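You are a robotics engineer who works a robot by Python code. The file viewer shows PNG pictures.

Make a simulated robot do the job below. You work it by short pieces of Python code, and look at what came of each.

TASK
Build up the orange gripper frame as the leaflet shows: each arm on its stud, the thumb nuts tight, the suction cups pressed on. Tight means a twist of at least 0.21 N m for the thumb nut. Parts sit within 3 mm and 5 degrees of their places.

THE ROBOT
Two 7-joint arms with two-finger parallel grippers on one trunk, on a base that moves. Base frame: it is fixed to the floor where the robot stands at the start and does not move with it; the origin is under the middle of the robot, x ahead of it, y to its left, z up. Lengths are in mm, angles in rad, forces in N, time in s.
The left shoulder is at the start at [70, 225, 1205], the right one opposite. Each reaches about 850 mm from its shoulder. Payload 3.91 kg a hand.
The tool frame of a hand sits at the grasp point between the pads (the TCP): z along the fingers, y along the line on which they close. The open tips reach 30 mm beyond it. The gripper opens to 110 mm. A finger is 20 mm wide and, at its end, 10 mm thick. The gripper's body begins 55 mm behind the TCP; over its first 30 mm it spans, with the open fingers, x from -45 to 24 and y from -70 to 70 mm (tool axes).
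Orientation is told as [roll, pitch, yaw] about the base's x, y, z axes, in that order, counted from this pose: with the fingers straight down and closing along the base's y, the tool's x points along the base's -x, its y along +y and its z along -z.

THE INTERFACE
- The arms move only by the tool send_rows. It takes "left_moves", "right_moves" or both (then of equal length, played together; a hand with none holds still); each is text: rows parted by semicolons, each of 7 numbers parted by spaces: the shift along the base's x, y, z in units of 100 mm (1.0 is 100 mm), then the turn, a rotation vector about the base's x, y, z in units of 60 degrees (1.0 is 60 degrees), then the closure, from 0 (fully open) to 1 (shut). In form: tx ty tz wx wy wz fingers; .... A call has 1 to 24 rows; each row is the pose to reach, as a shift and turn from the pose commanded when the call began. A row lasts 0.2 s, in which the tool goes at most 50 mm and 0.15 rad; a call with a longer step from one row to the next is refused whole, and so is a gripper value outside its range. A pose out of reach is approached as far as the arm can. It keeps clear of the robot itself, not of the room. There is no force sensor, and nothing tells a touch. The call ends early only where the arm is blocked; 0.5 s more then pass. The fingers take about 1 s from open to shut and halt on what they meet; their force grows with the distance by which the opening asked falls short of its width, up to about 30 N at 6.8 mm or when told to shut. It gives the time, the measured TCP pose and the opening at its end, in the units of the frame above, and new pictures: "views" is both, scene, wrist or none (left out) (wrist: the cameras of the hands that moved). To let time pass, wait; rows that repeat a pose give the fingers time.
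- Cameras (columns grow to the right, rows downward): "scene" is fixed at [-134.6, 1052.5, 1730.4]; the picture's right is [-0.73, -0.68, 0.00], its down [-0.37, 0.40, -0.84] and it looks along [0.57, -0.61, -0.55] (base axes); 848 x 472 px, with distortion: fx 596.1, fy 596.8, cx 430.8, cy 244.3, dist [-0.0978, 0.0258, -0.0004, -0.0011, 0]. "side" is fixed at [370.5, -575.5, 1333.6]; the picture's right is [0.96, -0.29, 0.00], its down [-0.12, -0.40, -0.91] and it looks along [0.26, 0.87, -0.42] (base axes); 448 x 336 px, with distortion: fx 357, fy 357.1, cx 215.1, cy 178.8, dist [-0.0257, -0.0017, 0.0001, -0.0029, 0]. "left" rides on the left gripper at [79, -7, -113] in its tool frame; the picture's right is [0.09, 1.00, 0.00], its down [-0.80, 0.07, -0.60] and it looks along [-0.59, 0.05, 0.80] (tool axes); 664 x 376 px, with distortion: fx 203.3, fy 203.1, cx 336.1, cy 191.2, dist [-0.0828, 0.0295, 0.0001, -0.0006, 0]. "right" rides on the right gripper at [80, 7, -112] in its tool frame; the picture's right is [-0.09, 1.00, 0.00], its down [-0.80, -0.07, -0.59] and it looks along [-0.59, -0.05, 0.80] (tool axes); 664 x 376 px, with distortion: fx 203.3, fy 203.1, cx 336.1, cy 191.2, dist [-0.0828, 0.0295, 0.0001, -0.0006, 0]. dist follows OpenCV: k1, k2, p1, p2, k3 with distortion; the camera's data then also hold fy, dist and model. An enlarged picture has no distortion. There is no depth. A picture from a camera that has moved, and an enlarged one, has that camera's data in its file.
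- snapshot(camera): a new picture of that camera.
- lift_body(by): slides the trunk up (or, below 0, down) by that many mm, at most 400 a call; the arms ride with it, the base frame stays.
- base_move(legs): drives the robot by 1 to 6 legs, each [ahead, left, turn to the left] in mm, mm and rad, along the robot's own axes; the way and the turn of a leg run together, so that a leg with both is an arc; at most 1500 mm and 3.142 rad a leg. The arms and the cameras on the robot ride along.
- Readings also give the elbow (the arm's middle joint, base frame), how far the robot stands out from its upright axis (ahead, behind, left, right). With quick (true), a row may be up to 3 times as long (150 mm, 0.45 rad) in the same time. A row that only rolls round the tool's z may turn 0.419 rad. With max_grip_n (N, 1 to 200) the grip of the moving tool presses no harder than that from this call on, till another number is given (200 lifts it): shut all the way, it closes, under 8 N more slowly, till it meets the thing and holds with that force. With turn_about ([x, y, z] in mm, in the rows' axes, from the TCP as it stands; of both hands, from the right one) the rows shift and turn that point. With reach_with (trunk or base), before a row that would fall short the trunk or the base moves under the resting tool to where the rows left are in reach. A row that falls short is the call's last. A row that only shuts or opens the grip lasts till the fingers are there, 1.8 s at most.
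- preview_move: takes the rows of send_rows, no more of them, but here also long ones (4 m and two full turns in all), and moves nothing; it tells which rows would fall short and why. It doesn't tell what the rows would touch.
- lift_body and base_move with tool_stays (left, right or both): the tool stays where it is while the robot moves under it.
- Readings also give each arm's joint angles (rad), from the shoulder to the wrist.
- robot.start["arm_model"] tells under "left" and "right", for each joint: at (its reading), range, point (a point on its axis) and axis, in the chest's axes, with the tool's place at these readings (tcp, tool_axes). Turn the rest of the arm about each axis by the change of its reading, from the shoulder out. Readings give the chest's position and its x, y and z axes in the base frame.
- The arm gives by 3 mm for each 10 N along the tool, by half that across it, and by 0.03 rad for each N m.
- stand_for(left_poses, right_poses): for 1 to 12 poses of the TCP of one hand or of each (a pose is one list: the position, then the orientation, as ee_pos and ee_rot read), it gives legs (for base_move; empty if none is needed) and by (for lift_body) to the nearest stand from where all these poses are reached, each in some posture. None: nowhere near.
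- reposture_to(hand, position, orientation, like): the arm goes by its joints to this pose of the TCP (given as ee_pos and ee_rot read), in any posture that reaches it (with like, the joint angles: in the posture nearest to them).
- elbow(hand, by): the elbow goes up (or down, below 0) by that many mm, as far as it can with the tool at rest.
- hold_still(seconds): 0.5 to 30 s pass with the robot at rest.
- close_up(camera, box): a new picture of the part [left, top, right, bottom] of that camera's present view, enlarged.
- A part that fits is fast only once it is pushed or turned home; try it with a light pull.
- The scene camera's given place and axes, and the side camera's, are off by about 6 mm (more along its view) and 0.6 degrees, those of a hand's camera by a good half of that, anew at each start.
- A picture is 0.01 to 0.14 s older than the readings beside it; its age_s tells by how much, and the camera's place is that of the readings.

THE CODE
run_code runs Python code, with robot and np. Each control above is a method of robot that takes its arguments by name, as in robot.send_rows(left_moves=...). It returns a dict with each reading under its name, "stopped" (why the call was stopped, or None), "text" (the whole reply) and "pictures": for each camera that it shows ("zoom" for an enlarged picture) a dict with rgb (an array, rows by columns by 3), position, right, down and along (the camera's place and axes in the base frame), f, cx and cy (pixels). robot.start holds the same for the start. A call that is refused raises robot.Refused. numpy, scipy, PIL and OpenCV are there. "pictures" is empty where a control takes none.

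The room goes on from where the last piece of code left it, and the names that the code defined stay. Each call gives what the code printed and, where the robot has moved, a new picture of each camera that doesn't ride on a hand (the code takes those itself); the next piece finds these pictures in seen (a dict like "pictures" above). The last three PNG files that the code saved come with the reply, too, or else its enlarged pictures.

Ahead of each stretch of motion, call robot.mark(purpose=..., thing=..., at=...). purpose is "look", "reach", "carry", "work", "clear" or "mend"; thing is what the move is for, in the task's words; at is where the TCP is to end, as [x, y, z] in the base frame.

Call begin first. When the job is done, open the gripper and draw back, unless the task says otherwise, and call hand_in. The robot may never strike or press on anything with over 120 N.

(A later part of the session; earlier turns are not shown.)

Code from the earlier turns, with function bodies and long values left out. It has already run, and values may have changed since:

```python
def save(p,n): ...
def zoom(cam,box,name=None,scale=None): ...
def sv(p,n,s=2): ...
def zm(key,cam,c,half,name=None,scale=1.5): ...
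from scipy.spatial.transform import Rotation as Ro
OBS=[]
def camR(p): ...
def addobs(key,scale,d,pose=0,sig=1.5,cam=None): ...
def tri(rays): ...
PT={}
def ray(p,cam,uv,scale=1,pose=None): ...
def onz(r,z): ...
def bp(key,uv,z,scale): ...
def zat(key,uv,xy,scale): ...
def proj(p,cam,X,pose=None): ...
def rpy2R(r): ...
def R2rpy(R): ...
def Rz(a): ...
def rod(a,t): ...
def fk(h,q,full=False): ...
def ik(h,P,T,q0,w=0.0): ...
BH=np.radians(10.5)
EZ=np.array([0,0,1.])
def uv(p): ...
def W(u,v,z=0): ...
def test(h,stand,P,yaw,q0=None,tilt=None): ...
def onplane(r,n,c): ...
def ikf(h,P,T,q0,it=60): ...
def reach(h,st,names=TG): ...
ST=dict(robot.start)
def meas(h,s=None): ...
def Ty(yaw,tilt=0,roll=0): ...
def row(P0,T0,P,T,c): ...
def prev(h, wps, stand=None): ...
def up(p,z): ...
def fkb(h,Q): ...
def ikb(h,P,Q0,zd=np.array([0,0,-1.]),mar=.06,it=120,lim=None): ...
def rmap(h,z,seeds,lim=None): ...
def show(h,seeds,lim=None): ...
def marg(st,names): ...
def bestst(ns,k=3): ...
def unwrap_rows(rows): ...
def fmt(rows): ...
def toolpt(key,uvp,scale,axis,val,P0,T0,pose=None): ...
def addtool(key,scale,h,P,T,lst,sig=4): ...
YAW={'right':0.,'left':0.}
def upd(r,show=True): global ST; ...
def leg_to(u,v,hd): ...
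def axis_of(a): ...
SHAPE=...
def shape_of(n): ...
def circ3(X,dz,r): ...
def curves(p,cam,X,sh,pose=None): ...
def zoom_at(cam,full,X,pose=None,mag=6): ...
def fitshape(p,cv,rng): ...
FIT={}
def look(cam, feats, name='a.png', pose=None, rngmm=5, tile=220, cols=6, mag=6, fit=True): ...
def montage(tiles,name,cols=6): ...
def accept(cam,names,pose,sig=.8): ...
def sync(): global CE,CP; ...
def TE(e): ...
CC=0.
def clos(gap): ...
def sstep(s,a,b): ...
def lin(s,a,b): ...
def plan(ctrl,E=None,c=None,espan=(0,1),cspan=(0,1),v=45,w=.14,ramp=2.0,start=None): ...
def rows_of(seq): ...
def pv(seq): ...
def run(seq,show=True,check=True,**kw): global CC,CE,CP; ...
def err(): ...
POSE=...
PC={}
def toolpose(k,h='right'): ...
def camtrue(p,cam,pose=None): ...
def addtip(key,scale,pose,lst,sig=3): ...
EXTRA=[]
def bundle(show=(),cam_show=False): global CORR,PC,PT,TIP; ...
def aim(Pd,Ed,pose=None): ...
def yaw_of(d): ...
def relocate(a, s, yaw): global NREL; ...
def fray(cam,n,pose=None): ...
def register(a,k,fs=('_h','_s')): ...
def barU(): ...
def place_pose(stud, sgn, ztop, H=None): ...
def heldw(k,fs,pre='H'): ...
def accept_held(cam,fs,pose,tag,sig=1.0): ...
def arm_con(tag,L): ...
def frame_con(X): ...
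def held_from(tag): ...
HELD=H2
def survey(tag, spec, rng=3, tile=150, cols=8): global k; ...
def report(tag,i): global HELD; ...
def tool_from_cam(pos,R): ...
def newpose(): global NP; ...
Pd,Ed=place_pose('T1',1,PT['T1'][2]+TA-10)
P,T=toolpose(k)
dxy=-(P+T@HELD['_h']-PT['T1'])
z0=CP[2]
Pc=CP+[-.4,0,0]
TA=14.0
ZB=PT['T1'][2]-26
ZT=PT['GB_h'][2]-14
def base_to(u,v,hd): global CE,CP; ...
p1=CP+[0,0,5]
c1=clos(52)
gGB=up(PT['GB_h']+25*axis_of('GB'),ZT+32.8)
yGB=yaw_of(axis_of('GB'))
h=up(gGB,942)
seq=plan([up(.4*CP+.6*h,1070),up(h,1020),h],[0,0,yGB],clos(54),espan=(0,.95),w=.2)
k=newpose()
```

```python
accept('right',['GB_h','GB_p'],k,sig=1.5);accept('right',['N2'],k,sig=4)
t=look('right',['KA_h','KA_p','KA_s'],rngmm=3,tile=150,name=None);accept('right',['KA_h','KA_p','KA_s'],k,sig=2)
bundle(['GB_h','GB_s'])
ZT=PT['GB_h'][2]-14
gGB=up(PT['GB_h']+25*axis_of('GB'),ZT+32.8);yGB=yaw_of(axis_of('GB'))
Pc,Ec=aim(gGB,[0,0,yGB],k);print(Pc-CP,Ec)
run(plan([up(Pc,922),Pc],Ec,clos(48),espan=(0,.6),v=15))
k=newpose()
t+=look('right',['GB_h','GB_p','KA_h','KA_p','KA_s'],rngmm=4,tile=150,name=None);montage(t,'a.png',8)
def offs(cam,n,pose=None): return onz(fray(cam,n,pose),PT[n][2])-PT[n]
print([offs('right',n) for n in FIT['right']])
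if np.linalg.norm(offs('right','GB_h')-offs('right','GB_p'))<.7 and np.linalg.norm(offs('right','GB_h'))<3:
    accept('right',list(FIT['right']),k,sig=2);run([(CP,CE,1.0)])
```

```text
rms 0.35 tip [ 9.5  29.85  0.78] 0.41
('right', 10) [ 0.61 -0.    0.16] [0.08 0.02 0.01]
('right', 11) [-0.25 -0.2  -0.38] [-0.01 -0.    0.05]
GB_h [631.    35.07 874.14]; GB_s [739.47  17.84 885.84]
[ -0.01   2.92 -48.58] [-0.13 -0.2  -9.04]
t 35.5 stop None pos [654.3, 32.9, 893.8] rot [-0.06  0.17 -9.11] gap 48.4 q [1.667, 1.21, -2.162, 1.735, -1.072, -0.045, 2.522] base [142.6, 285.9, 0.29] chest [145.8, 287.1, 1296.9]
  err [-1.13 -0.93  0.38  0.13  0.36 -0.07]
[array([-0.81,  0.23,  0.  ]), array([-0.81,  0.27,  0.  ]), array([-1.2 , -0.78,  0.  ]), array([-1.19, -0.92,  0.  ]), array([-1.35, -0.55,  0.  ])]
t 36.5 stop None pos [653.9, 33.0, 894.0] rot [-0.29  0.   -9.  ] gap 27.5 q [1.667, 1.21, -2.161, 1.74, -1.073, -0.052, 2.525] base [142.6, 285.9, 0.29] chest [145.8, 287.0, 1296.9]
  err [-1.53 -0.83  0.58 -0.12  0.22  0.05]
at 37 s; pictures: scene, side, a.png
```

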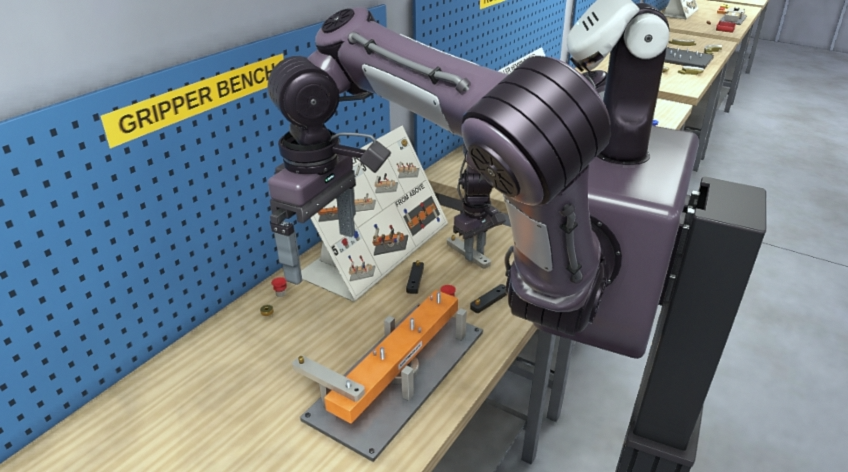

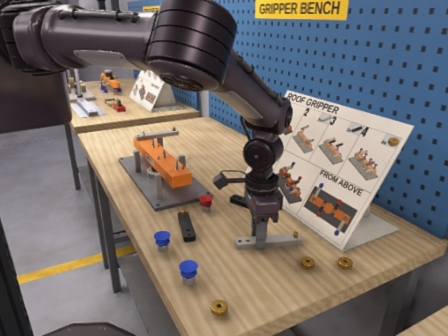

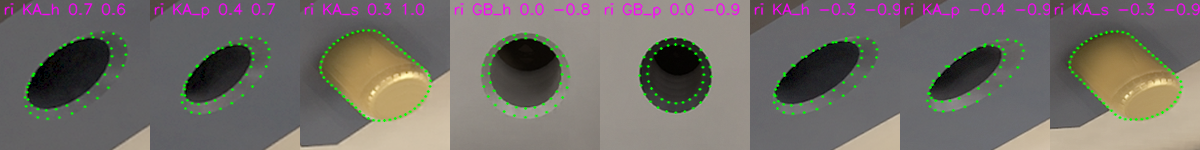

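```python
bundle()
def register(a,k,L):
    # after closing: same tool pose as k, fresh picture
    kk=newpose();POSE[('right',kk)]=POSE[('right',kk)];P,T=toolpose(k)
    P1,T1=POSE[('right',kk)];PC[('right',kk)]=np.r_[P-P1,Ro.from_matrix(T@T1.T).as_rotvec()]
    fs=[f for f in('_h','_p','_s') if a+f in FIT['right']]
    t=look('right',[a+f for f in fs],pose=kk,rngmm=3,name=None,tile=150)
    H={f:onz(fray('right',a+f,kk),PT[a+f][2]) for f in fs}
    d=(H['_s']-H['_h']) if '_s' in H else (H['_h']-H['_p']);d[2]=0;d/=np.linalg.norm(d)
    H['_p']=H['_h']-18*d;H['_s']=H['_h']+L*d+[0,0,11.65]
    out={f:T.T@(X-P) for f,X in H.items()};out['F']=T.T@np.array([d,np.cross(EZ,d),EZ]).T
    print('in tool',{f:out[f] for f in H});return out
HELD=register('GB',k,110)
Pd,Ed=place_pose('T4',-1,PT['T4'][2]+TA+3.5);print(Pd,Ed)
Pc=Pd-(toolpose(k)[0]-CP)
robot.mark(purpose='carry',thing='grey arm',at=place_pose('T4',-1,ZB+TA)[0].tolist())
seq=plan([up(CP,985),up(.75*CP+.25*Pc,1045),up(Pc,1055),Pc],Ed,1.0,espan=(.1,.93),v=42,w=.2)
print(len(seq));run(seq,quick=True)
EXTRA.append(arm_con('GB',110))
SPEC={'right':(['_h','_p'],['T3','P3','T2','P2']),'scene':(['_h','_p','_s'],[]),'side':(['_h','_p','_s'],[])}
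survey('GB',SPEC,rng=4);report('GB',4)
sv(robot.snapshot(camera='right')['pictures']['right'],'b.png',1.5)
```

```text
rms 0.34 tip [ 9.5  29.85  0.78] 0.40
('right', 11) [-0.41 -0.16 -0.51] [-0.02  0.    0.04]
('right', 12) [ 0.46 -0.14  0.43] [ 0.04 -0.01 -0.  ]

in tool {'_h': array([23.33,  0.02, 20.6 ]), '_p': array([41.33,  0.18, 20.7 ]), '_s': array([-86.6 ,  -0.96,   8.36])}
[ 505.91  305.3  1007.97] [ -0.18   0.31 191.03]
21
t 41.8 stop None pos [506.7, 307.4, 1007.4] rot [  -0.52    0.4  -169.08] gap 27.5 q [1.913, 0.485, -2.039, 2.176, -1.147, 0.07, 0.166] base [142.6, 285.9, 0.29] chest [145.8, 288.4, 1302.9]
  err [-0.03  1.4   0.53  0.35 -0.02 -0.11]
rms 0.36 tip [ 9.51 29.86  0.82] 0.40
('right', 13) [-0.  0. -0.] [ 0. -0. -0.]
('right', 14) [ 0.88 -0.47 -0.07] [0.02 0.02 0.05]

hole-stud [-0.11  1.35 16.81] pin [-0.13  1.41 32.92] tilt [-0.35 -0.49] top z 43.51016711784473
at 42 s; pictures: scene, side, a.png, b.png
```

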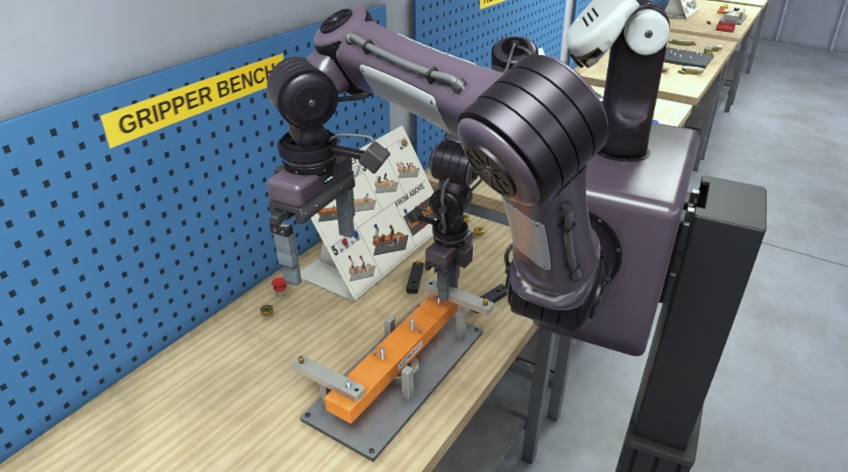

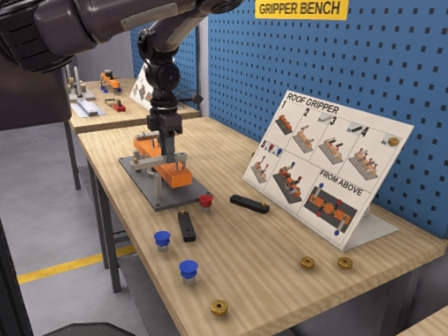

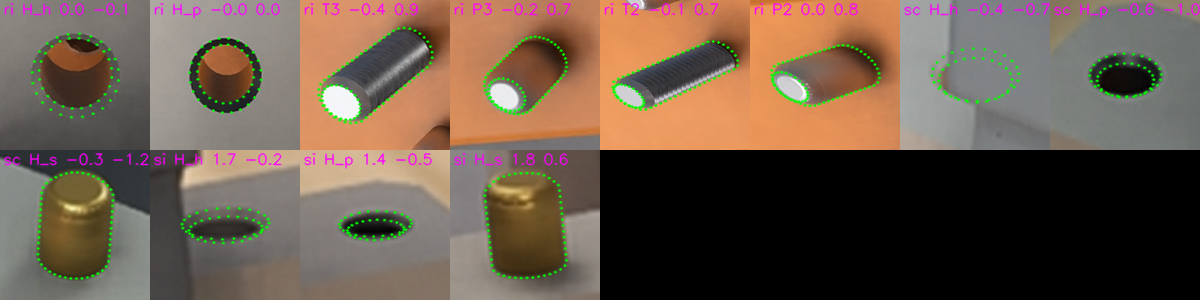

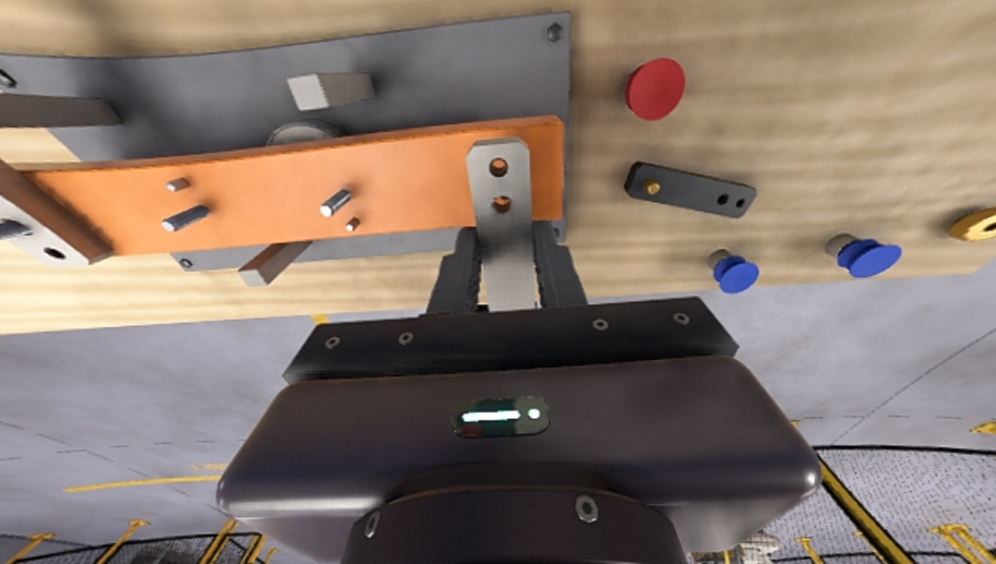

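```python
def drop(cam,pose,names):
    OBS[:]=[o for o in OBS if not(o['cam']==cam and o['pose']==pose and o['n'] in names)]
drop('scene',k,['@GB_h'])
t=look('right',['R2','KB_s','KB_h','KB_p','U1','U2'],pose=k,rngmm=2,name=None,tile=150);accept('right',['R2','KB_s','KB_h','KB_p','U1','U2'],k,sig=1.5)
montage(t,'b.png');bundle();report('GB',4)
def insert(i,sgn,depth=10,fixrot=True):
    P,T=toolpose(k);gap=(P+T@HELD['_h'])[2]-TA-PT['T%d'%i][2]
    Pd,Ed=place_pose('T%d'%i,sgn,PT['T%d'%i][2]+TA-depth)
    if not fixrot: Ed=np.degrees(R2rpy(T));Ed[2]%=360;Pd=up(PT['T%d'%i],PT['T%d'%i][2]+TA-depth)-T@HELD['_h']
    Pc,Ec=aim(Pd,Ed,k);print('step',Pc-CP,Ec-CE,'gap',gap);z0=CP[2];D=z0-Pc[2]
    ds=[gap*.25,gap*.6,gap+1,gap+3.5,gap+6.5,D]
    run([(up(Pc,z0-d),Ec,1.0) for d in ds])
insert(4,-1)
SPEC={'right':(['_p'],['T3','P3','T2','P2','R2','KB_s']),'scene':(['_p','_s'],[]),'side':(['_p','_s'],[])}
survey('GB',SPEC,rng=4);report('GB',4);print(toolpose(k)[0]-CP)
zm('r7','right',(335,135),56,'c.png',1.2);
```

```text
rms 0.35 tip [ 9.51 29.87  0.83] 0.40
('right', 13) [ 0.  0. -0.] [0. 0. 0.]
('right', 14) [ 0.98 -0.53  0.08] [0.01 0.   0.08]

hole-stud [ 0.    1.3  16.89] pin [-0.04  1.35 33.01] tilt [-0.38 -0.48] top z 43.58895138177411
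step [  0.11  -1.01 -12.7 ] [ 0.4  -0.47 -0.29] gap 2.894506589722255
t 43.4 stop None pos [505.3, 305.3, 995.3] rot [   0.     -0.29 -169.48] gap 27.5 q [1.885, 0.476, -2.056, 2.157, -1.138, 0.052, 0.161] base [142.6, 285.9, 0.29] chest [145.6, 288.0, 1302.9]
  err [-1.54  0.31  1.13  0.19  0.17 -0.22]
rms 0.34 tip [ 9.52 29.87  0.86] 0.40
('right', 14) [ 0.86 -0.61  0.06] [0.02 0.05 0.08]
('right', 15) [0.85 0.63 0.1 ] [-0.06 -0.06 -0.02]

hole-stud [-0.3  -0.43  4.82] pin [-0.32 -0.5  20.77] tilt [0.1  0.06] top z 31.51776156238668
[-1.68  0.28  1.01]
r7 (377, 664, 3) 1178.9 338.2 523.0
at 43 s; pictures: scene, side, b.png, a.png, c.png
```

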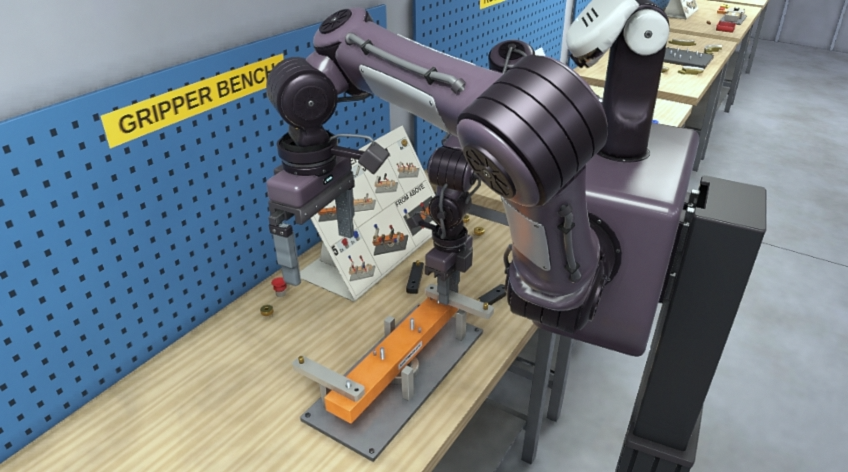

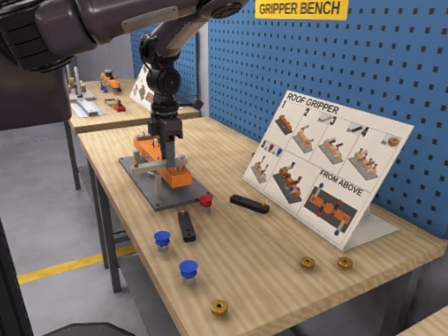

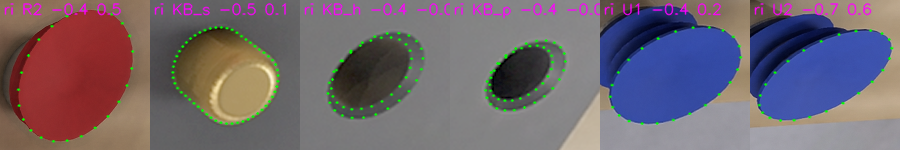

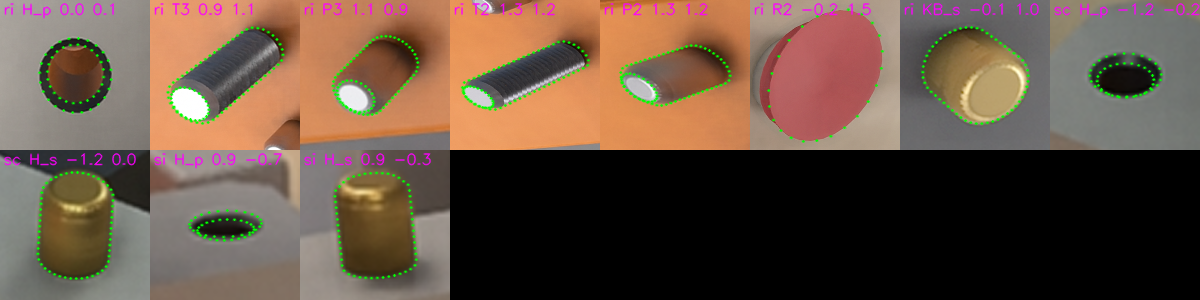

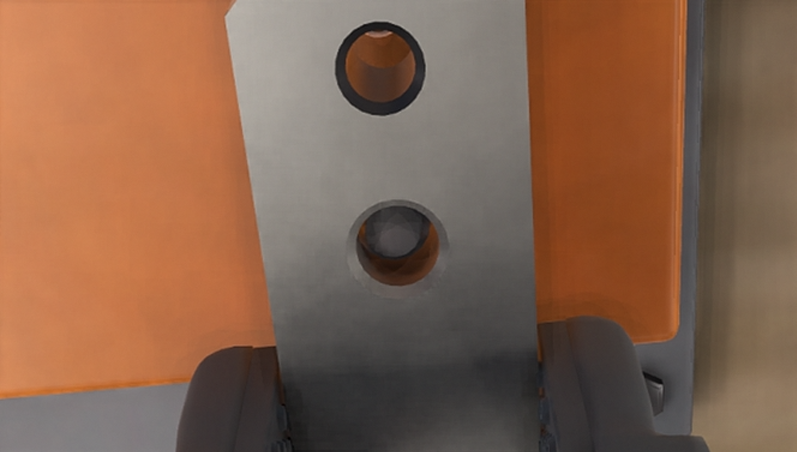

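```python
def seat(i,sgn,thing,over=3.5):
    robot.mark(purpose='work',thing=thing,at=place_pose('T%d'%i,sgn,ZB+TA)[0].tolist())
    P,T=toolpose(k);e=P+T@HELD['_p']-PT['P%d'%i];D=(P+T@HELD['_h'])[2]-(ZB+TA)+over
    Pc=CP-.7*up(e,0);z0=CP[2]
    run([(up(Pc,z0-d),CE.copy(),1.0) for d in list(np.linspace(0,D-1,7)[1:])+[D]])
seat(4,-1,'grey arm')
survey('GB',SPEC,rng=4);report('GB',4);print(toolpose(k)[0]-CP)
zm('d7','side',(165,168),38,'b.png',1.6);
```

```text
t 45.0 stop None pos [506.4, 305.7, 977.9] rot [  -0.06   -0.06 -169.14] gap 27.5 q [1.845, 0.466, -2.082, 2.129, -1.115, 0.012, 0.134] base [142.6, 285.9, 0.29] chest [143.8, 288.9, 1302.9]
  err [-0.67  0.36  4.36  0.29 -0.04  0.12]
rms 0.35 tip [ 9.51 29.86  0.83] 0.40
('right', 15) [1.05 0.57 0.12] [-0.07 -0.02 -0.01]
('right', 16) [-1.03  0.56  0.05] [ 0.02 -0.05 -0.  ]

hole-stud [  0.13  -0.22 -11.83] pin [ 0.09 -0.21  4.21] tilt [-0.17 -0.05] top z 14.865823735954791
[-1.35 -0.05  4.85]
d7 (333, 448, 3) 2084.4 516.4 232.5
at 45 s; pictures: scene, side, a.png, b.png
```

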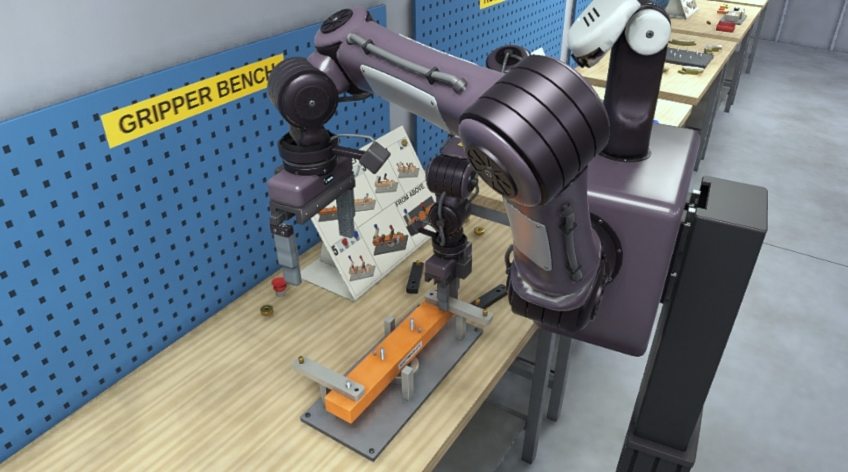

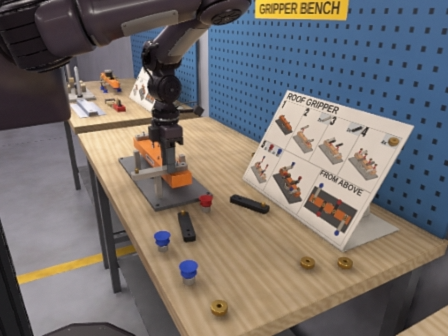

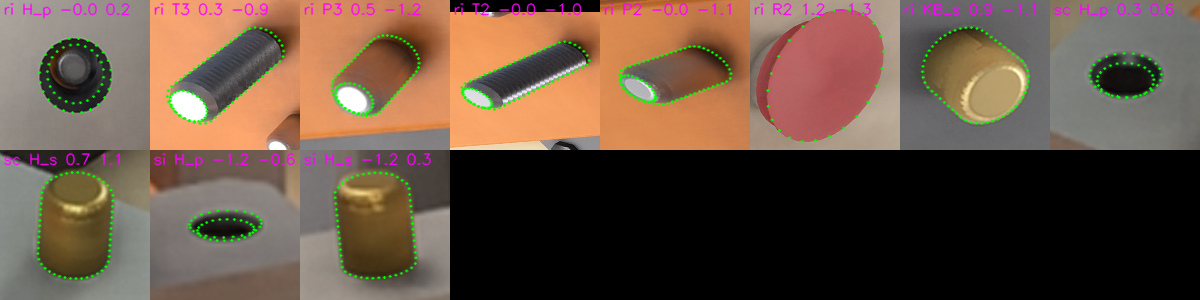

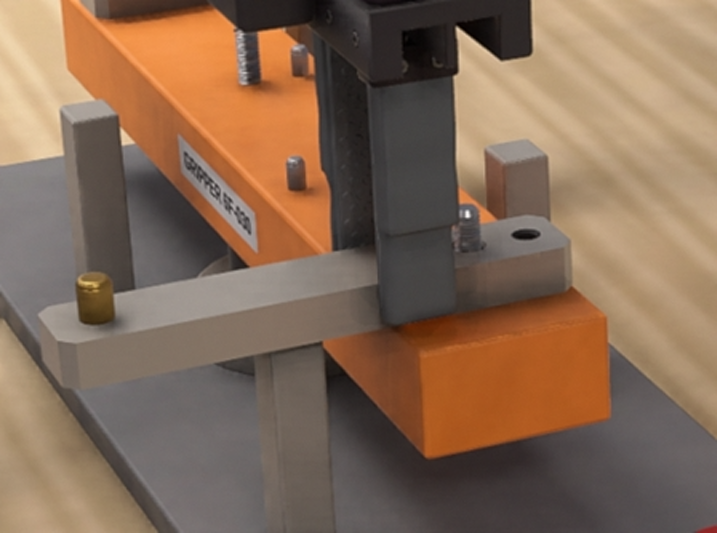

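```python
def release(thing,unload,gap,lift=1022):
    robot.mark(purpose='clear',thing=thing,at=(CP+[0,0,unload]).tolist())
    p1=CP+[0,0,unload];run([(p1,CE.copy(),CC),(p1,CE.copy(),clos(gap))],show=False)
release('grey arm',3,52)
gK=up(PT['KA_h']+24*axis_of('KA'),ZT+32.8);yK=yaw_of(axis_of('KA'))+180;h=up(gK,942)
robot.mark(purpose='reach',thing='black arm',at=gK.tolist())
seq=plan([up(CP,1035),up(.7*CP+.3*h,1060),up(h,1030),h],[0,0,yK],clos(54),espan=(.2,.9))
print(len(seq),yK);run(seq)
k=newpose()
t=look('right',['KA_h','KA_p','KA_s','R2','T4','KB_s','U1','N3'],rngmm=4,tile=150,cols=8)
sv(robot.snapshot(camera='right')['pictures']['right'],'b.png',1.5)
```

```text
12 125.48140698758773
t 49.1 stop None pos [696.1, 207.8, 940.8] rot [  0.    -0.23 125.13] gap 56.7 q [1.733, 0.7, -2.131, 1.588, -1.108, 0.117, 0.559] base [142.6, 285.9, 0.29] chest [146.5, 288.6, 1301.5]
  err [-1.74 -0.44 -1.2   0.19  0.13 -0.35]
N3 outside
at 49 s; pictures: scene, side, a.png, b.png
```

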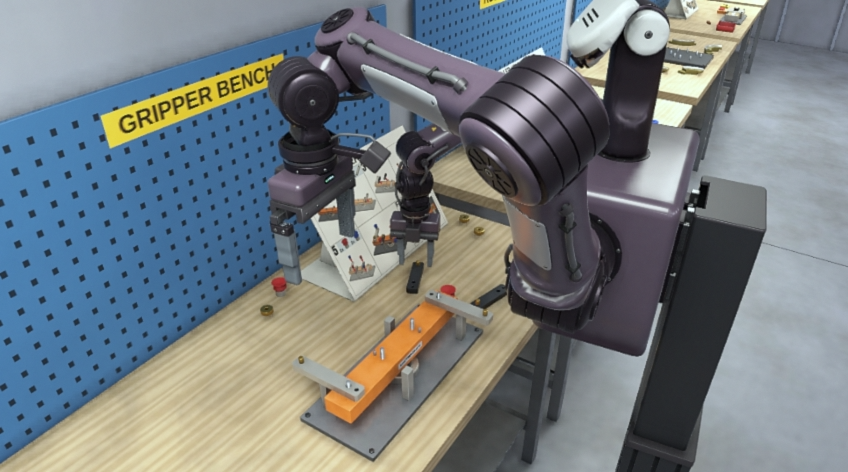

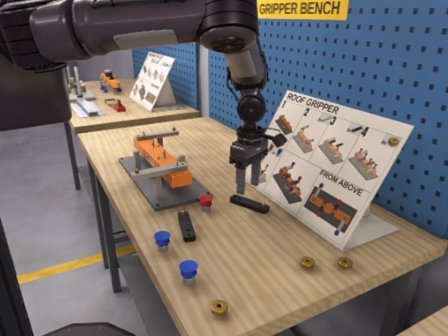

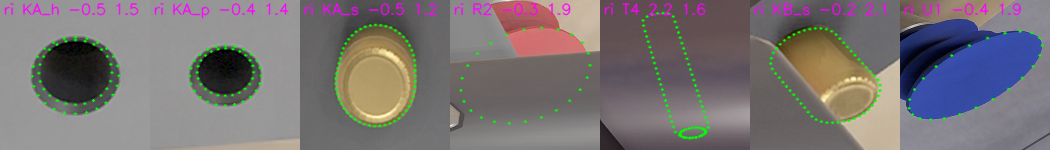

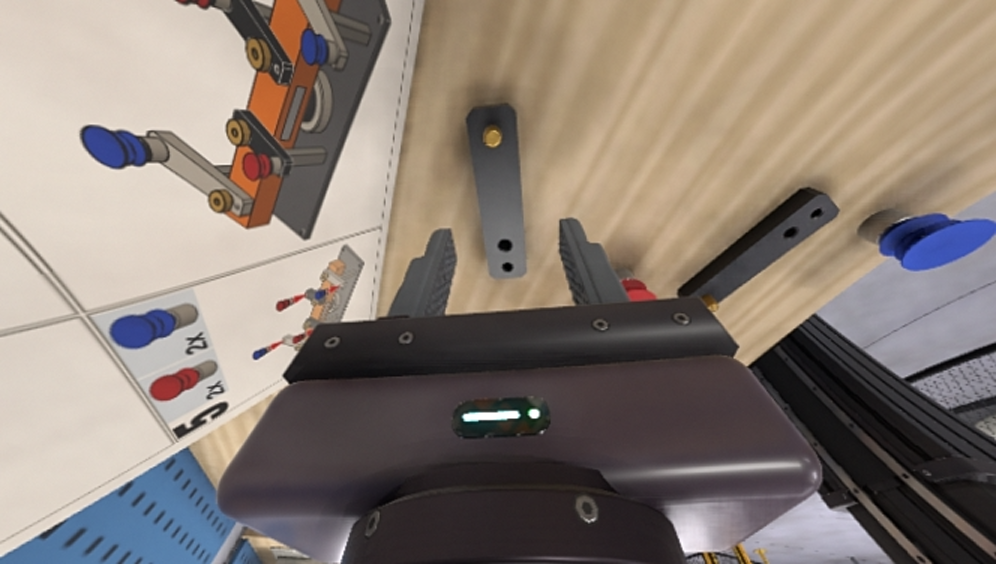

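```python
accept('right',['KA_h','KA_p','KA_s'],k,sig=1.5);accept('right',['U1'],k,sig=3);bundle()
def pick_arm(a,flip,fs,dist=24):
    global k
    g=up(PT[a+'_h']+dist*axis_of(a),ZT+32.8);y=yaw_of(axis_of(a))+flip
    Pc,Ec=aim(g,[0,0,y],k)
    run(plan([up(Pc,922),Pc],Ec,clos(48),espan=(0,.6),v=15))
    k=newpose();t=look('right',[a+f for f in fs],rngmm=4,tile=150,name='c.png')
    o=np.array([offs('right',a+f) for f in fs]);print(o)
    assert np.ptp(o,axis=0).max()<1 and np.abs(o).max()<3
    accept('right',[a+f for f in fs],k,sig=2);run([(CP,CE,1.0)]);assert 25<ST['right_finger_gap']<29
    bundle()
pick_arm('KA',180,['_h','_s'])
HELD=register('KA',k,72)
Pd,Ed=place_pose('T3',1,PT['T3'][2]+TA+3.5);print(Pd,Ed)
Pc=Pd-(toolpose(k)[0]-CP)
robot.mark(purpose='carry',thing='black arm',at=place_pose('T3',1,ZB+TA)[0].tolist())
seq=plan([up(CP,1000),up(.8*CP+.2*Pc,1050),up(Pc,1055),Pc],Ed,1.0,espan=(.2,.9),v=42)
print(len(seq));run(seq)
EXTRA.append(arm_con('KA',72))
SPEC={'right':(['_h','_s'],['T2','P2','R2']),'scene':(['_h','_p'],[]),'side':(['_h','_p','_s'],[])}
survey('KA',SPEC,rng=4);report('KA',3)
sv(robot.snapshot(camera='right')['pictures']['right'],'b.png',1.5)
```

```text
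rms 0.35 tip [ 9.52 29.87  0.85] 0.41
('right', 16) [-1.07  0.64  0.1 ] [ 0.02 -0.05 -0.01]
('right', 17) [ 0.08 -0.95 -0.63] [-0.01 -0.05  0.05]

t 50.6 stop None pos [699.4, 209.2, 892.7] rot [ -0.23  -0.17 125.65] gap 53.6 q [1.66, 0.635, -2.201, 1.508, -0.991, 0.103, 0.548] base [142.6, 285.9, 0.29] chest [146.7, 288.0, 1300.0]
  err [-0.47 -0.84 -0.77  0.4   0.06 -0.19]
[[0.34 2.   0.  ]
 [0.35 1.91 0.  ]]
t 51.4 stop None pos [699.3, 209.3, 893.1] rot [ -0.17   0.29 125.65] gap 27.6 q [1.662, 0.634, -2.201, 1.51, -0.997, 0.098, 0.553] base [142.6, 285.9, 0.29] chest [146.9, 287.8, 1299.9]
  err [-0.57 -0.74 -0.37 -0.01 -0.16 -0.19]
rms 0.36 tip [ 9.52 29.87  0.87] 0.40
('right', 17) [ 0.14 -0.7  -0.59] [-0.   -0.05  0.06]
('right', 18) [-0.31 -1.54 -0.17] [-0.  0. -0.]

in tool {'_h': array([-24.62,  -0.1 ,  19.9 ]), '_s': array([47.37,  0.13,  8.19]), '_p': array([-42.62,  -0.16,  19.91])}
[ 534.77  412.67 1007.72] [ -0.1   -0.04 190.73]
13
t 54.5 stop None pos [538.6, 413.0, 1005.9] rot [  -0.4    -0.29 -169.19] gap 27.6 q [1.871, 0.166, -1.988, 1.778, -1.147, 0.216, 0.127] base [142.6, 285.9, 0.29] chest [147.4, 287.6, 1300.1]
  err [ 3.31  0.24 -1.08  0.25  0.29  0.07]
rms 0.35 tip [ 9.52 29.87  0.87] 0.41
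('right', 19) [ 0. -0. -0.] [-0.  0. -0.]
('right', 20) [ 0.08 -0.61 -0.83] [-0.05 -0.01 -0.02]

hole-stud [ 2.85 -0.13 17.53] pin [ 2.82 -0.06 33.69] tilt [ 0.2  -0.33] top z 44.269847112835464
at 54 s; pictures: scene, side, c.png, a.png, b.png
```

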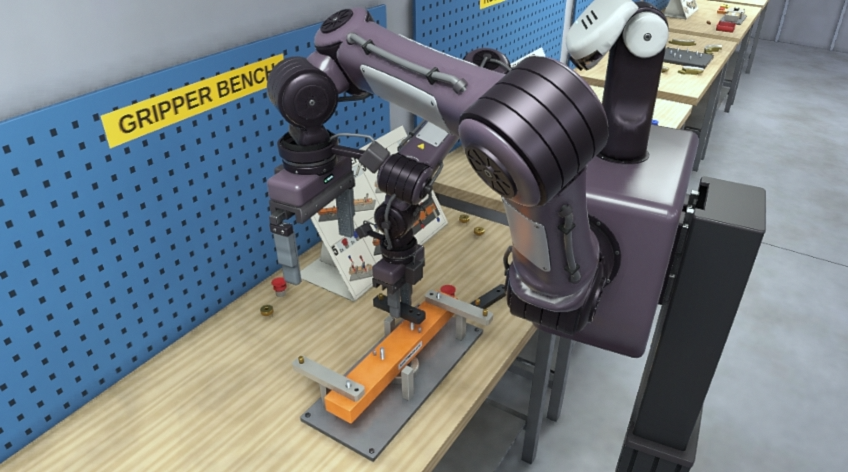

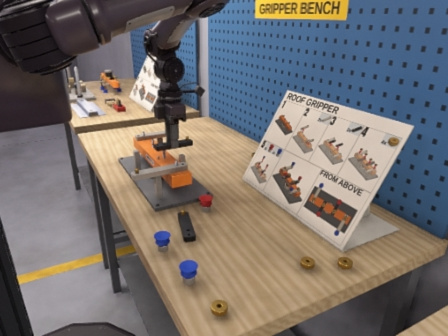

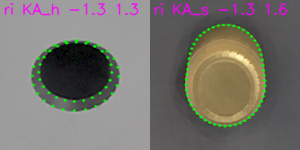

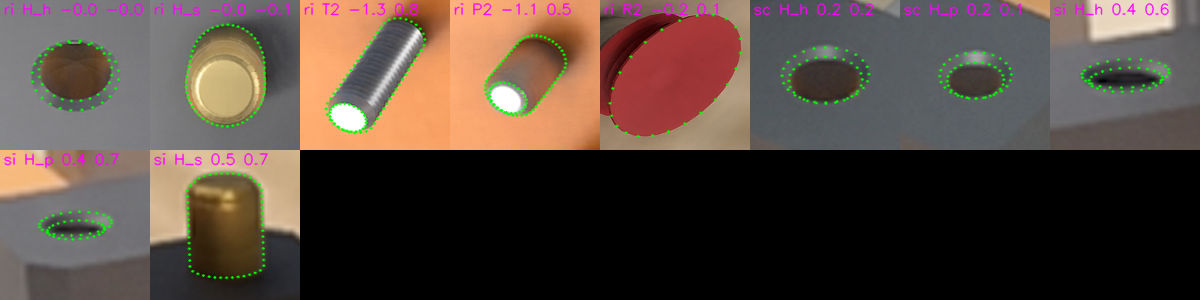

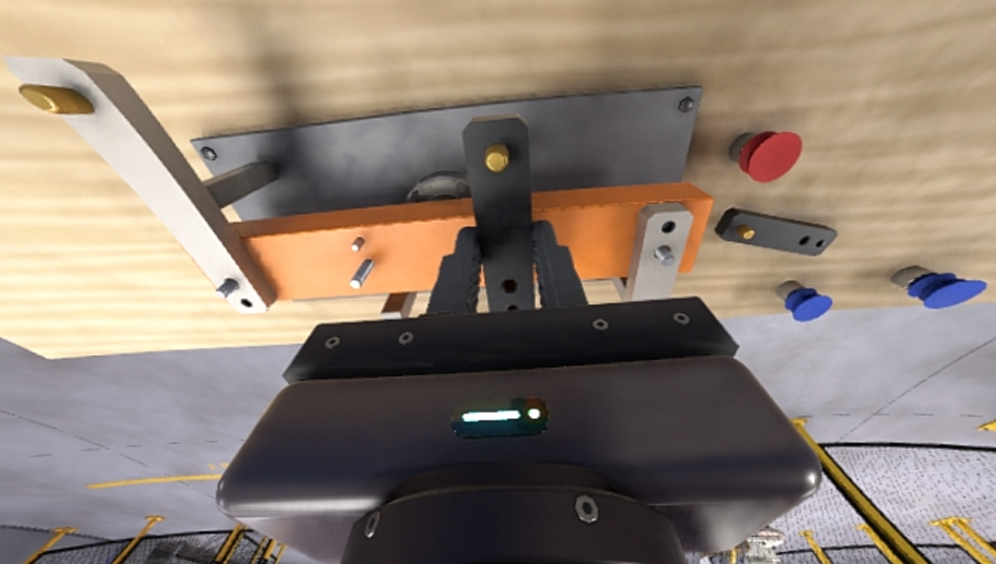

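```python
insert(3,1)
SHAPE['t']=dict(hull=[(0,3.0),(-1,4),(-11.5,4)],circ=[(0,3.0)])
SHORT={'T1','T4'}
def shape_of(n):
    if n in SHORT: return SHAPE['t']
    if '_' in n: return SHAPE[n.split('_')[1][0]]
    return SHAPE['C' if n[0] in 'RU' else n[0]]
SPEC={'right':(['_s'],['T2','P2','T4','T1','R2']),'scene':(['_p'],[]),'side':(['_p','_s'],[])}
survey('KA',SPEC,rng=3);report('KA',3);print(toolpose(k)[0]-CP)
```

```text
step [ -2.92   0.26 -13.47] [0.37 0.13 0.03] gap 3.529180499372387
t 56.0 stop None pos [535.1, 413.2, 992.8] rot [   0.29    0.23 -169.19] gap 27.6 q [1.845, 0.148, -2.002, 1.777, -1.14, 0.18, 0.143] base [142.7, 285.9, 0.29] chest [148.3, 288.2, 1299.7]
  err [ 2.73  0.18 -0.71  0.   -0.14  0.04]
rms 0.36 tip [ 9.52 29.87  0.87] 0.41
('right', 20) [ 0.03 -0.61 -0.97] [-0.07 -0.02 -0.01]
('right', 21) [0.06 0.3  0.67] [0.05 0.01 0.04]

hole-stud [-0.62 -0.25  3.38] pin [-0.67 -0.13 19.37] tilt [-0.44  0.16] top z 30.121787033972282
[ 1.42 -0.66 -0.13]
at 56 s; pictures: scene, side, a.png
```

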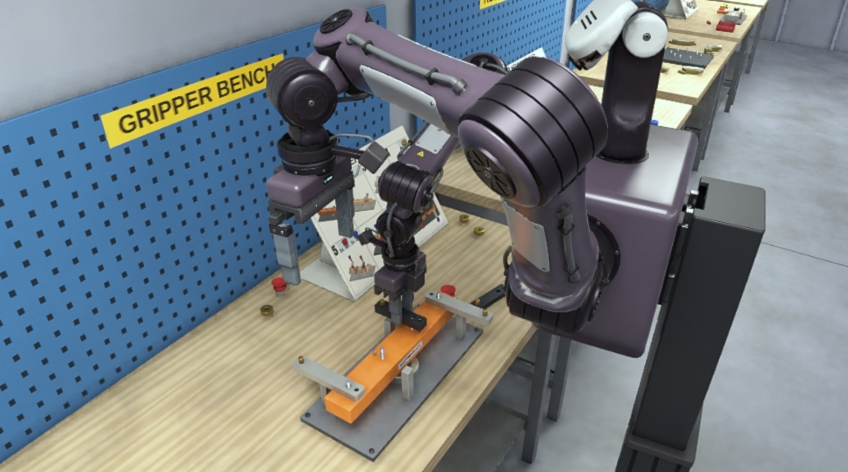

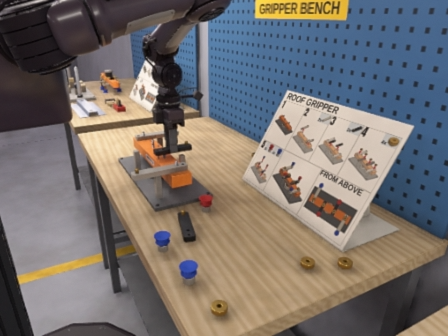

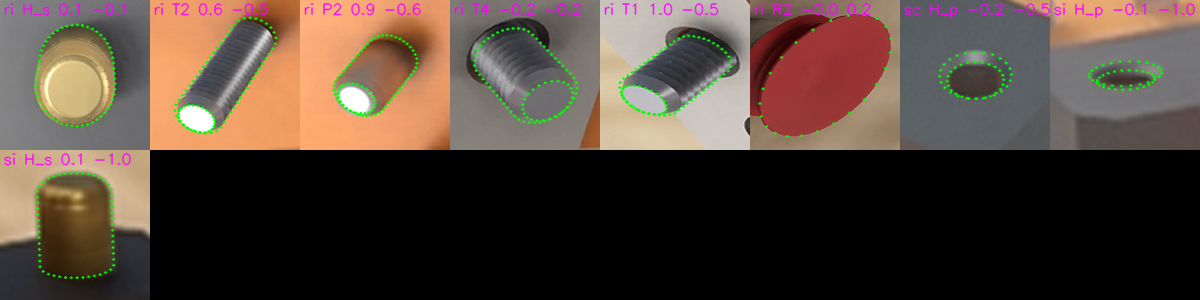

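```python
seat(3,1,'black arm',over=4)
survey('KA',SPEC,rng=3);report('KA',3);print(toolpose(k)[0]-CP)
zm('d7','side',(172,160),38,'b.png',1.6)
P,T=toolpose(k);assert abs((P+T@HELD['_h'])[2]-PT['T3'][2]+12)<.6
SHORT.add('T3')
release('black arm',3,52)
gK=up(PT['KB_h']+24*axis_of('KB'),ZT+32.8);yK=yaw_of(axis_of('KB'));h=up(gK,942)
robot.mark(purpose='reach',thing='black arm',at=gK.tolist())
seq=plan([up(CP,1035),up(.75*CP+.25*h,1062),up(h,1050),h],[0,0,yK],clos(52),espan=(.15,.92))
print(len(seq),yK);run(seq)
k=newpose()
t=look('right',['KB_h','KB_p','KB_s','R2','U1','U2','N3'],rngmm=4,tile=150,cols=8,name='c.png')
```

```text
t 57.6 stop None pos [533.6, 413.2, 977.2] rot [  -0.11    0.17 -169.42] gap 27.6 q [1.812, 0.143, -2.023, 1.759, -1.117, 0.148, 0.133] base [142.7, 285.9, 0.29] chest [146.7, 288.6, 1300.2]
  err [ 0.76  0.09  3.55  0.39 -0.01 -0.19]
rms 0.36 tip [ 9.52 29.87  0.87] 0.41
('right', 21) [0.06 0.31 0.63] [ 0.06 -0.02  0.04]
('right', 22) [-0.21 -0.11  0.19] [-0.01  0.05  0.03]

hole-stud [ -0.35  -0.04 -12.03] pin [-0.41  0.1   4.01] tilt [-0.28 -0.1 ] top z 14.716105656497575
[ 1.24 -0.67  4.22]
d7 (333, 448, 3) 2084.4 475.3 278.9
17 86.14772439082577
t 62.8 stop None pos [515.8, 138.3, 942.8] rot [ 0.23  0.11 86.29] gap 51.5 q [1.801, 1.131, -2.227, 2.302, -1.166, -0.216, 1.452] base [142.6, 285.9, 0.29] chest [147.0, 286.0, 1300.2]
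  err [ 1.33 -2.02  0.8  -0.1   0.24  0.14]
U2 outside
N3 outside
at 63 s; pictures: scene, side, a.png, b.png, c.png
```

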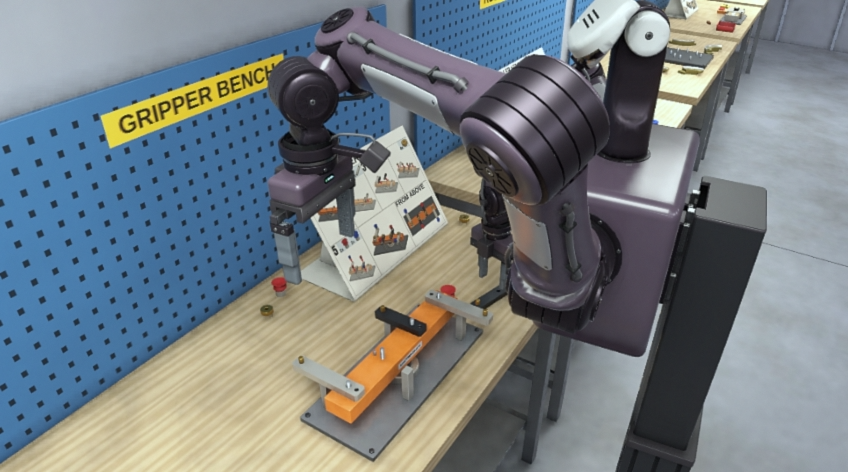

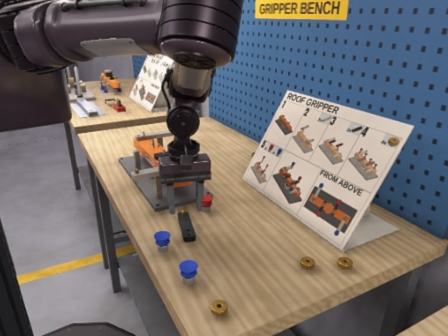

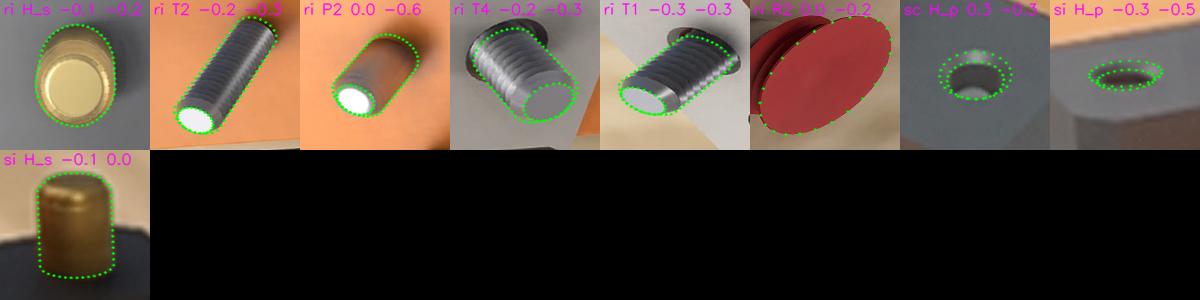

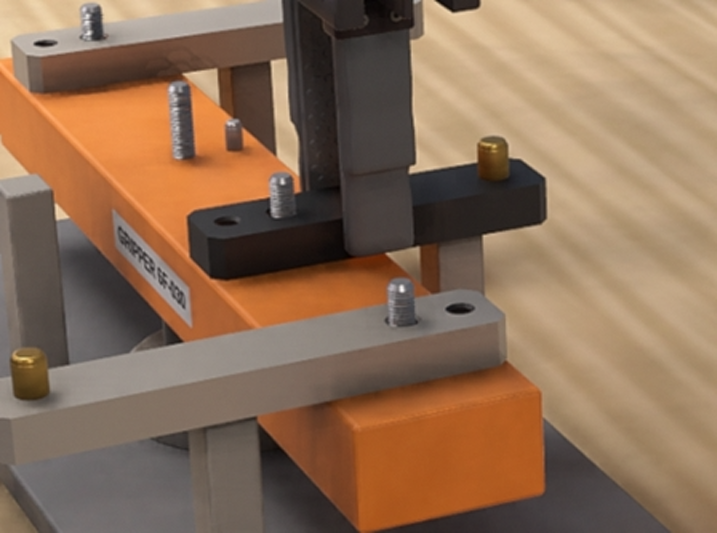

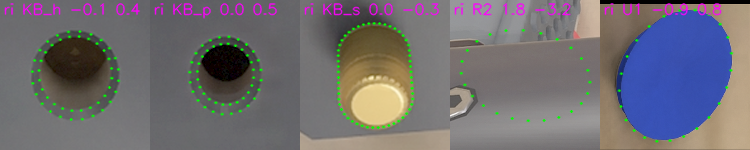

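```python
accept('right',['KB_h','KB_p','KB_s','U1'],k,sig=1.5);bundle()
pick_arm('KB',0,['_h','_p'])
HELD=register('KB',k,72)
Pd,Ed=place_pose('T2',-1,PT['T2'][2]+TA+3.5);print(Pd,Ed)
Pc=Pd-np.array([1.0,-.6,-.3])
robot.mark(purpose='carry',thing='black arm',at=place_pose('T2',-1,ZB+TA)[0].tolist())
seq=plan([up(CP,1020),up(.9*CP+.1*Pc,1060),up(Pc,1060),Pc],Ed,1.0,espan=(.2,.92),v=42)
print(len(seq),[(int(uv(p)[1]),int(p[2])) for p,e,c in seq]);run(seq)
EXTRA.append(arm_con('KB',72))
SPEC={'right':(['_h','_p'],['T1','T3','T4']),'scene':(['_p','_s'],[]),'side':(['_p','_s'],[])}
survey('KB',SPEC,rng=4);report('KB',2)
```

```text
rms 0.36 tip [ 9.52 29.87  0.88] 0.40
('right', 22) [-0.22 -0.09  0.14] [-0.01  0.05  0.03]
('right', 23) [-0.15 -0.46  0.76] [-0.01  0.   -0.03]

t 64.2 stop None pos [515.7, 140.3, 892.3] rot [-0.4   0.06 85.77] gap 48.4 q [1.593, 1.094, -2.178, 2.203, -1.07, -0.333, 1.386] base [142.6, 285.9, 0.29] chest [146.2, 286.6, 1298.3]
  err [ 0.95 -1.72  0.04 -0.26 -0.13 -0.31]
[[-0.02  0.87  0.  ]
 [ 0.01  0.87  0.  ]]
t 64.8 stop None pos [515.9, 140.4, 891.8] rot [-0.29  0.06 85.71] gap 27.5 q [1.593, 1.093, -2.178, 2.199, -1.07, -0.332, 1.386] base [142.6, 285.9, 0.29] chest [146.3, 286.3, 1298.3]
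  err [ 1.15 -1.62 -0.46 -0.25 -0.01 -0.36]
rms 0.36 tip [ 9.52 29.87  0.89] 0.40
('right', 23) [-0.15 -0.36  0.77] [-0.01  0.   -0.03]
('right', 24) [ 0.01 -0.68 -0.11] [-0. -0.  0.]

in tool {'_h': array([23.41, -0.19, 18.77]), '_p': array([41.41, -0.28, 18.8 ]), '_s': array([-48.57,   0.07,   7.02])}
[ 469.26  502.15 1006.56] [ -0.36   0.08 190.26]
18 [(45, 907), (47, 944), (53, 985), (71, 1021), (97, 1038), (123, 1045), (147, 1049), (170, 1051), (192, 1053), (214, 1054), (236, 1055), (259, 1055), (283, 1054), (308, 1052), (337, 1049), (374, 1040), (404, 1021), (408, 1006)]
t 68.9 stop None pos [470.2, 500.3, 1007.2] rot [  -0.57    0.34 -169.94] gap 27.5 q [1.913, -0.171, -1.986, 1.628, -1.072, 0.298, 0.351] base [142.6, 285.9, 0.29] chest [146.6, 289.7, 1300.7]
  err [ 1.94 -2.45  0.34  0.26 -0.22 -0.2 ]
rms 0.37 tip [ 9.52 29.86  0.88] 0.39
('right', 25) [ 0. -0. -0.] [ 0. -0.  0.]
('right', 26) [-0.89 -0.93  0.87] [-0.03 -0.01 -0.05]

hole-stud [ 0.81 -2.25 19.04] pin [ 0.8  -2.31 35.14] tilt [-0.07 -0.44] top z 45.72501083227428
at 69 s; pictures: scene, side, c.png, a.png
```

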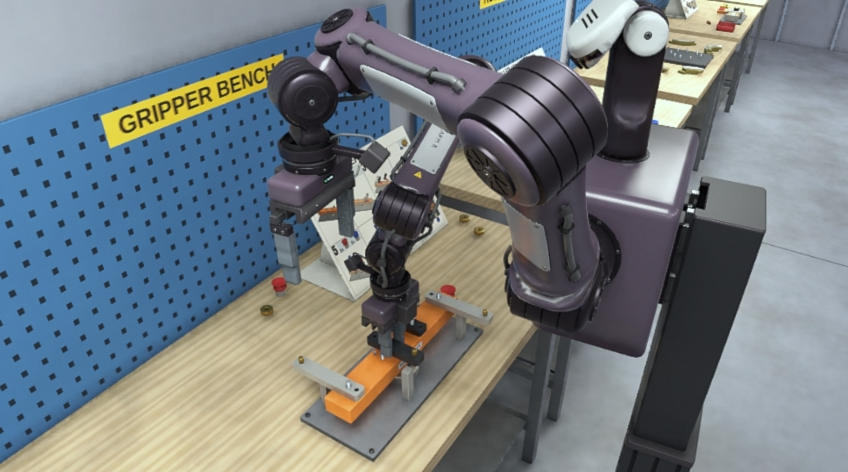

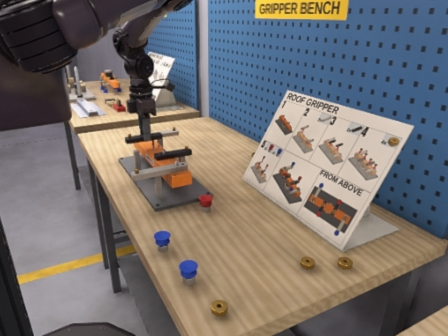

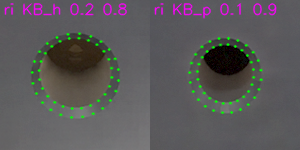

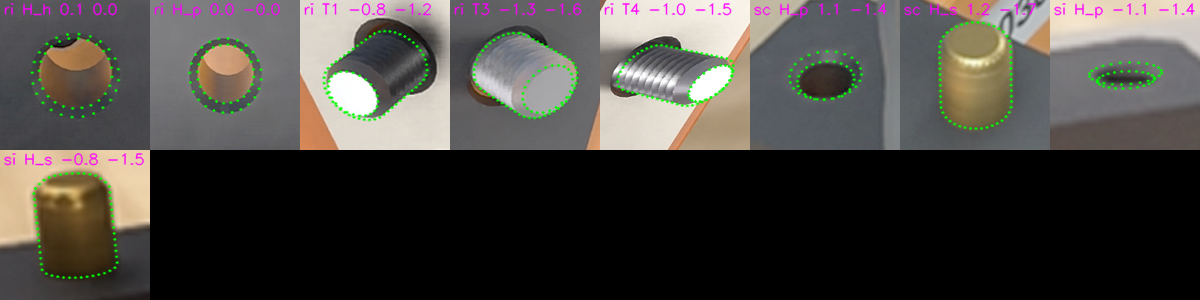

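```python
insert(2,-1)
SPEC={'right':(['_p'],['T1','T3','T4']),'scene':(['_s'],[]),'side':(['_p','_s'],[])}
survey('KB',SPEC,rng=3);report('KB',2);print(toolpose(k)[0]-CP)
P,T=toolpose(k);e=P+T@HELD['_h']-PT['T2'];assert np.hypot(*e[:2])<.9 and e[2]<6.5
seat(2,-1,'black arm',over=4)
survey('KB',SPEC,rng=3);report('KB',2);print(toolpose(k)[0]-CP)
zm('d7','side',(152,152),38,'b.png',1.6);
```

```text
step [ -0.78   2.33 -14.98] [ 0.42 -0.15  0.15] gap 5.041014088281713
t 70.4 stop None pos [470.2, 503.2, 993.2] rot [   0.17   -0.06 -169.71] gap 27.5 q [1.883, -0.202, -2.009, 1.59, -1.065, 0.297, 0.34] base [142.7, 285.8, 0.289] chest [146.9, 289.4, 1300.7]
  err [ 2.72 -1.88  1.32 -0.11 -0.03 -0.13]
rms 0.37 tip [ 9.52 29.86  0.89] 0.39
('right', 26) [-0.95 -0.89  0.79] [-0.05 -0.01 -0.03]
('right', 27) [0.3  0.01 0.39] [ 0.07 -0.   -0.17]

hole-stud [-0.56  0.57  4.77] pin [-0.58  0.52 20.78] tilt [0.12 0.19] top z 31.454209266505472
[ 0.96 -2.02  0.98]
t 72.0 stop None pos [469.8, 503.6, 974.5] rot [  -0.11    0.11 -169.77] gap 27.5 q [1.847, -0.215, -2.037, 1.569, -1.044, 0.265, 0.332] base [142.6, 285.9, 0.29] chest [144.6, 286.4, 1301.3]
  err [ 1.91 -1.12  3.75  0.21 -0.15 -0.18]
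rms 0.37 tip [ 9.52 29.86  0.88] 0.39
('right', 27) [ 0.42 -0.05  0.48] [ 0.09  0.03 -0.18]
('right', 28) [-1.24  0.6  -0.11] [-0.05 -0.06  0.07]

hole-stud [ -0.22   0.43 -11.96] pin [-0.25  0.4   4.11] tilt [-0.04 -0.01] top z 14.728096578019858
[ 0.99 -1.92  5.41]
d7 (333, 448, 3) 2081.2 591.5 325.5
at 72 s; pictures: scene, side, a.png, b.png
```

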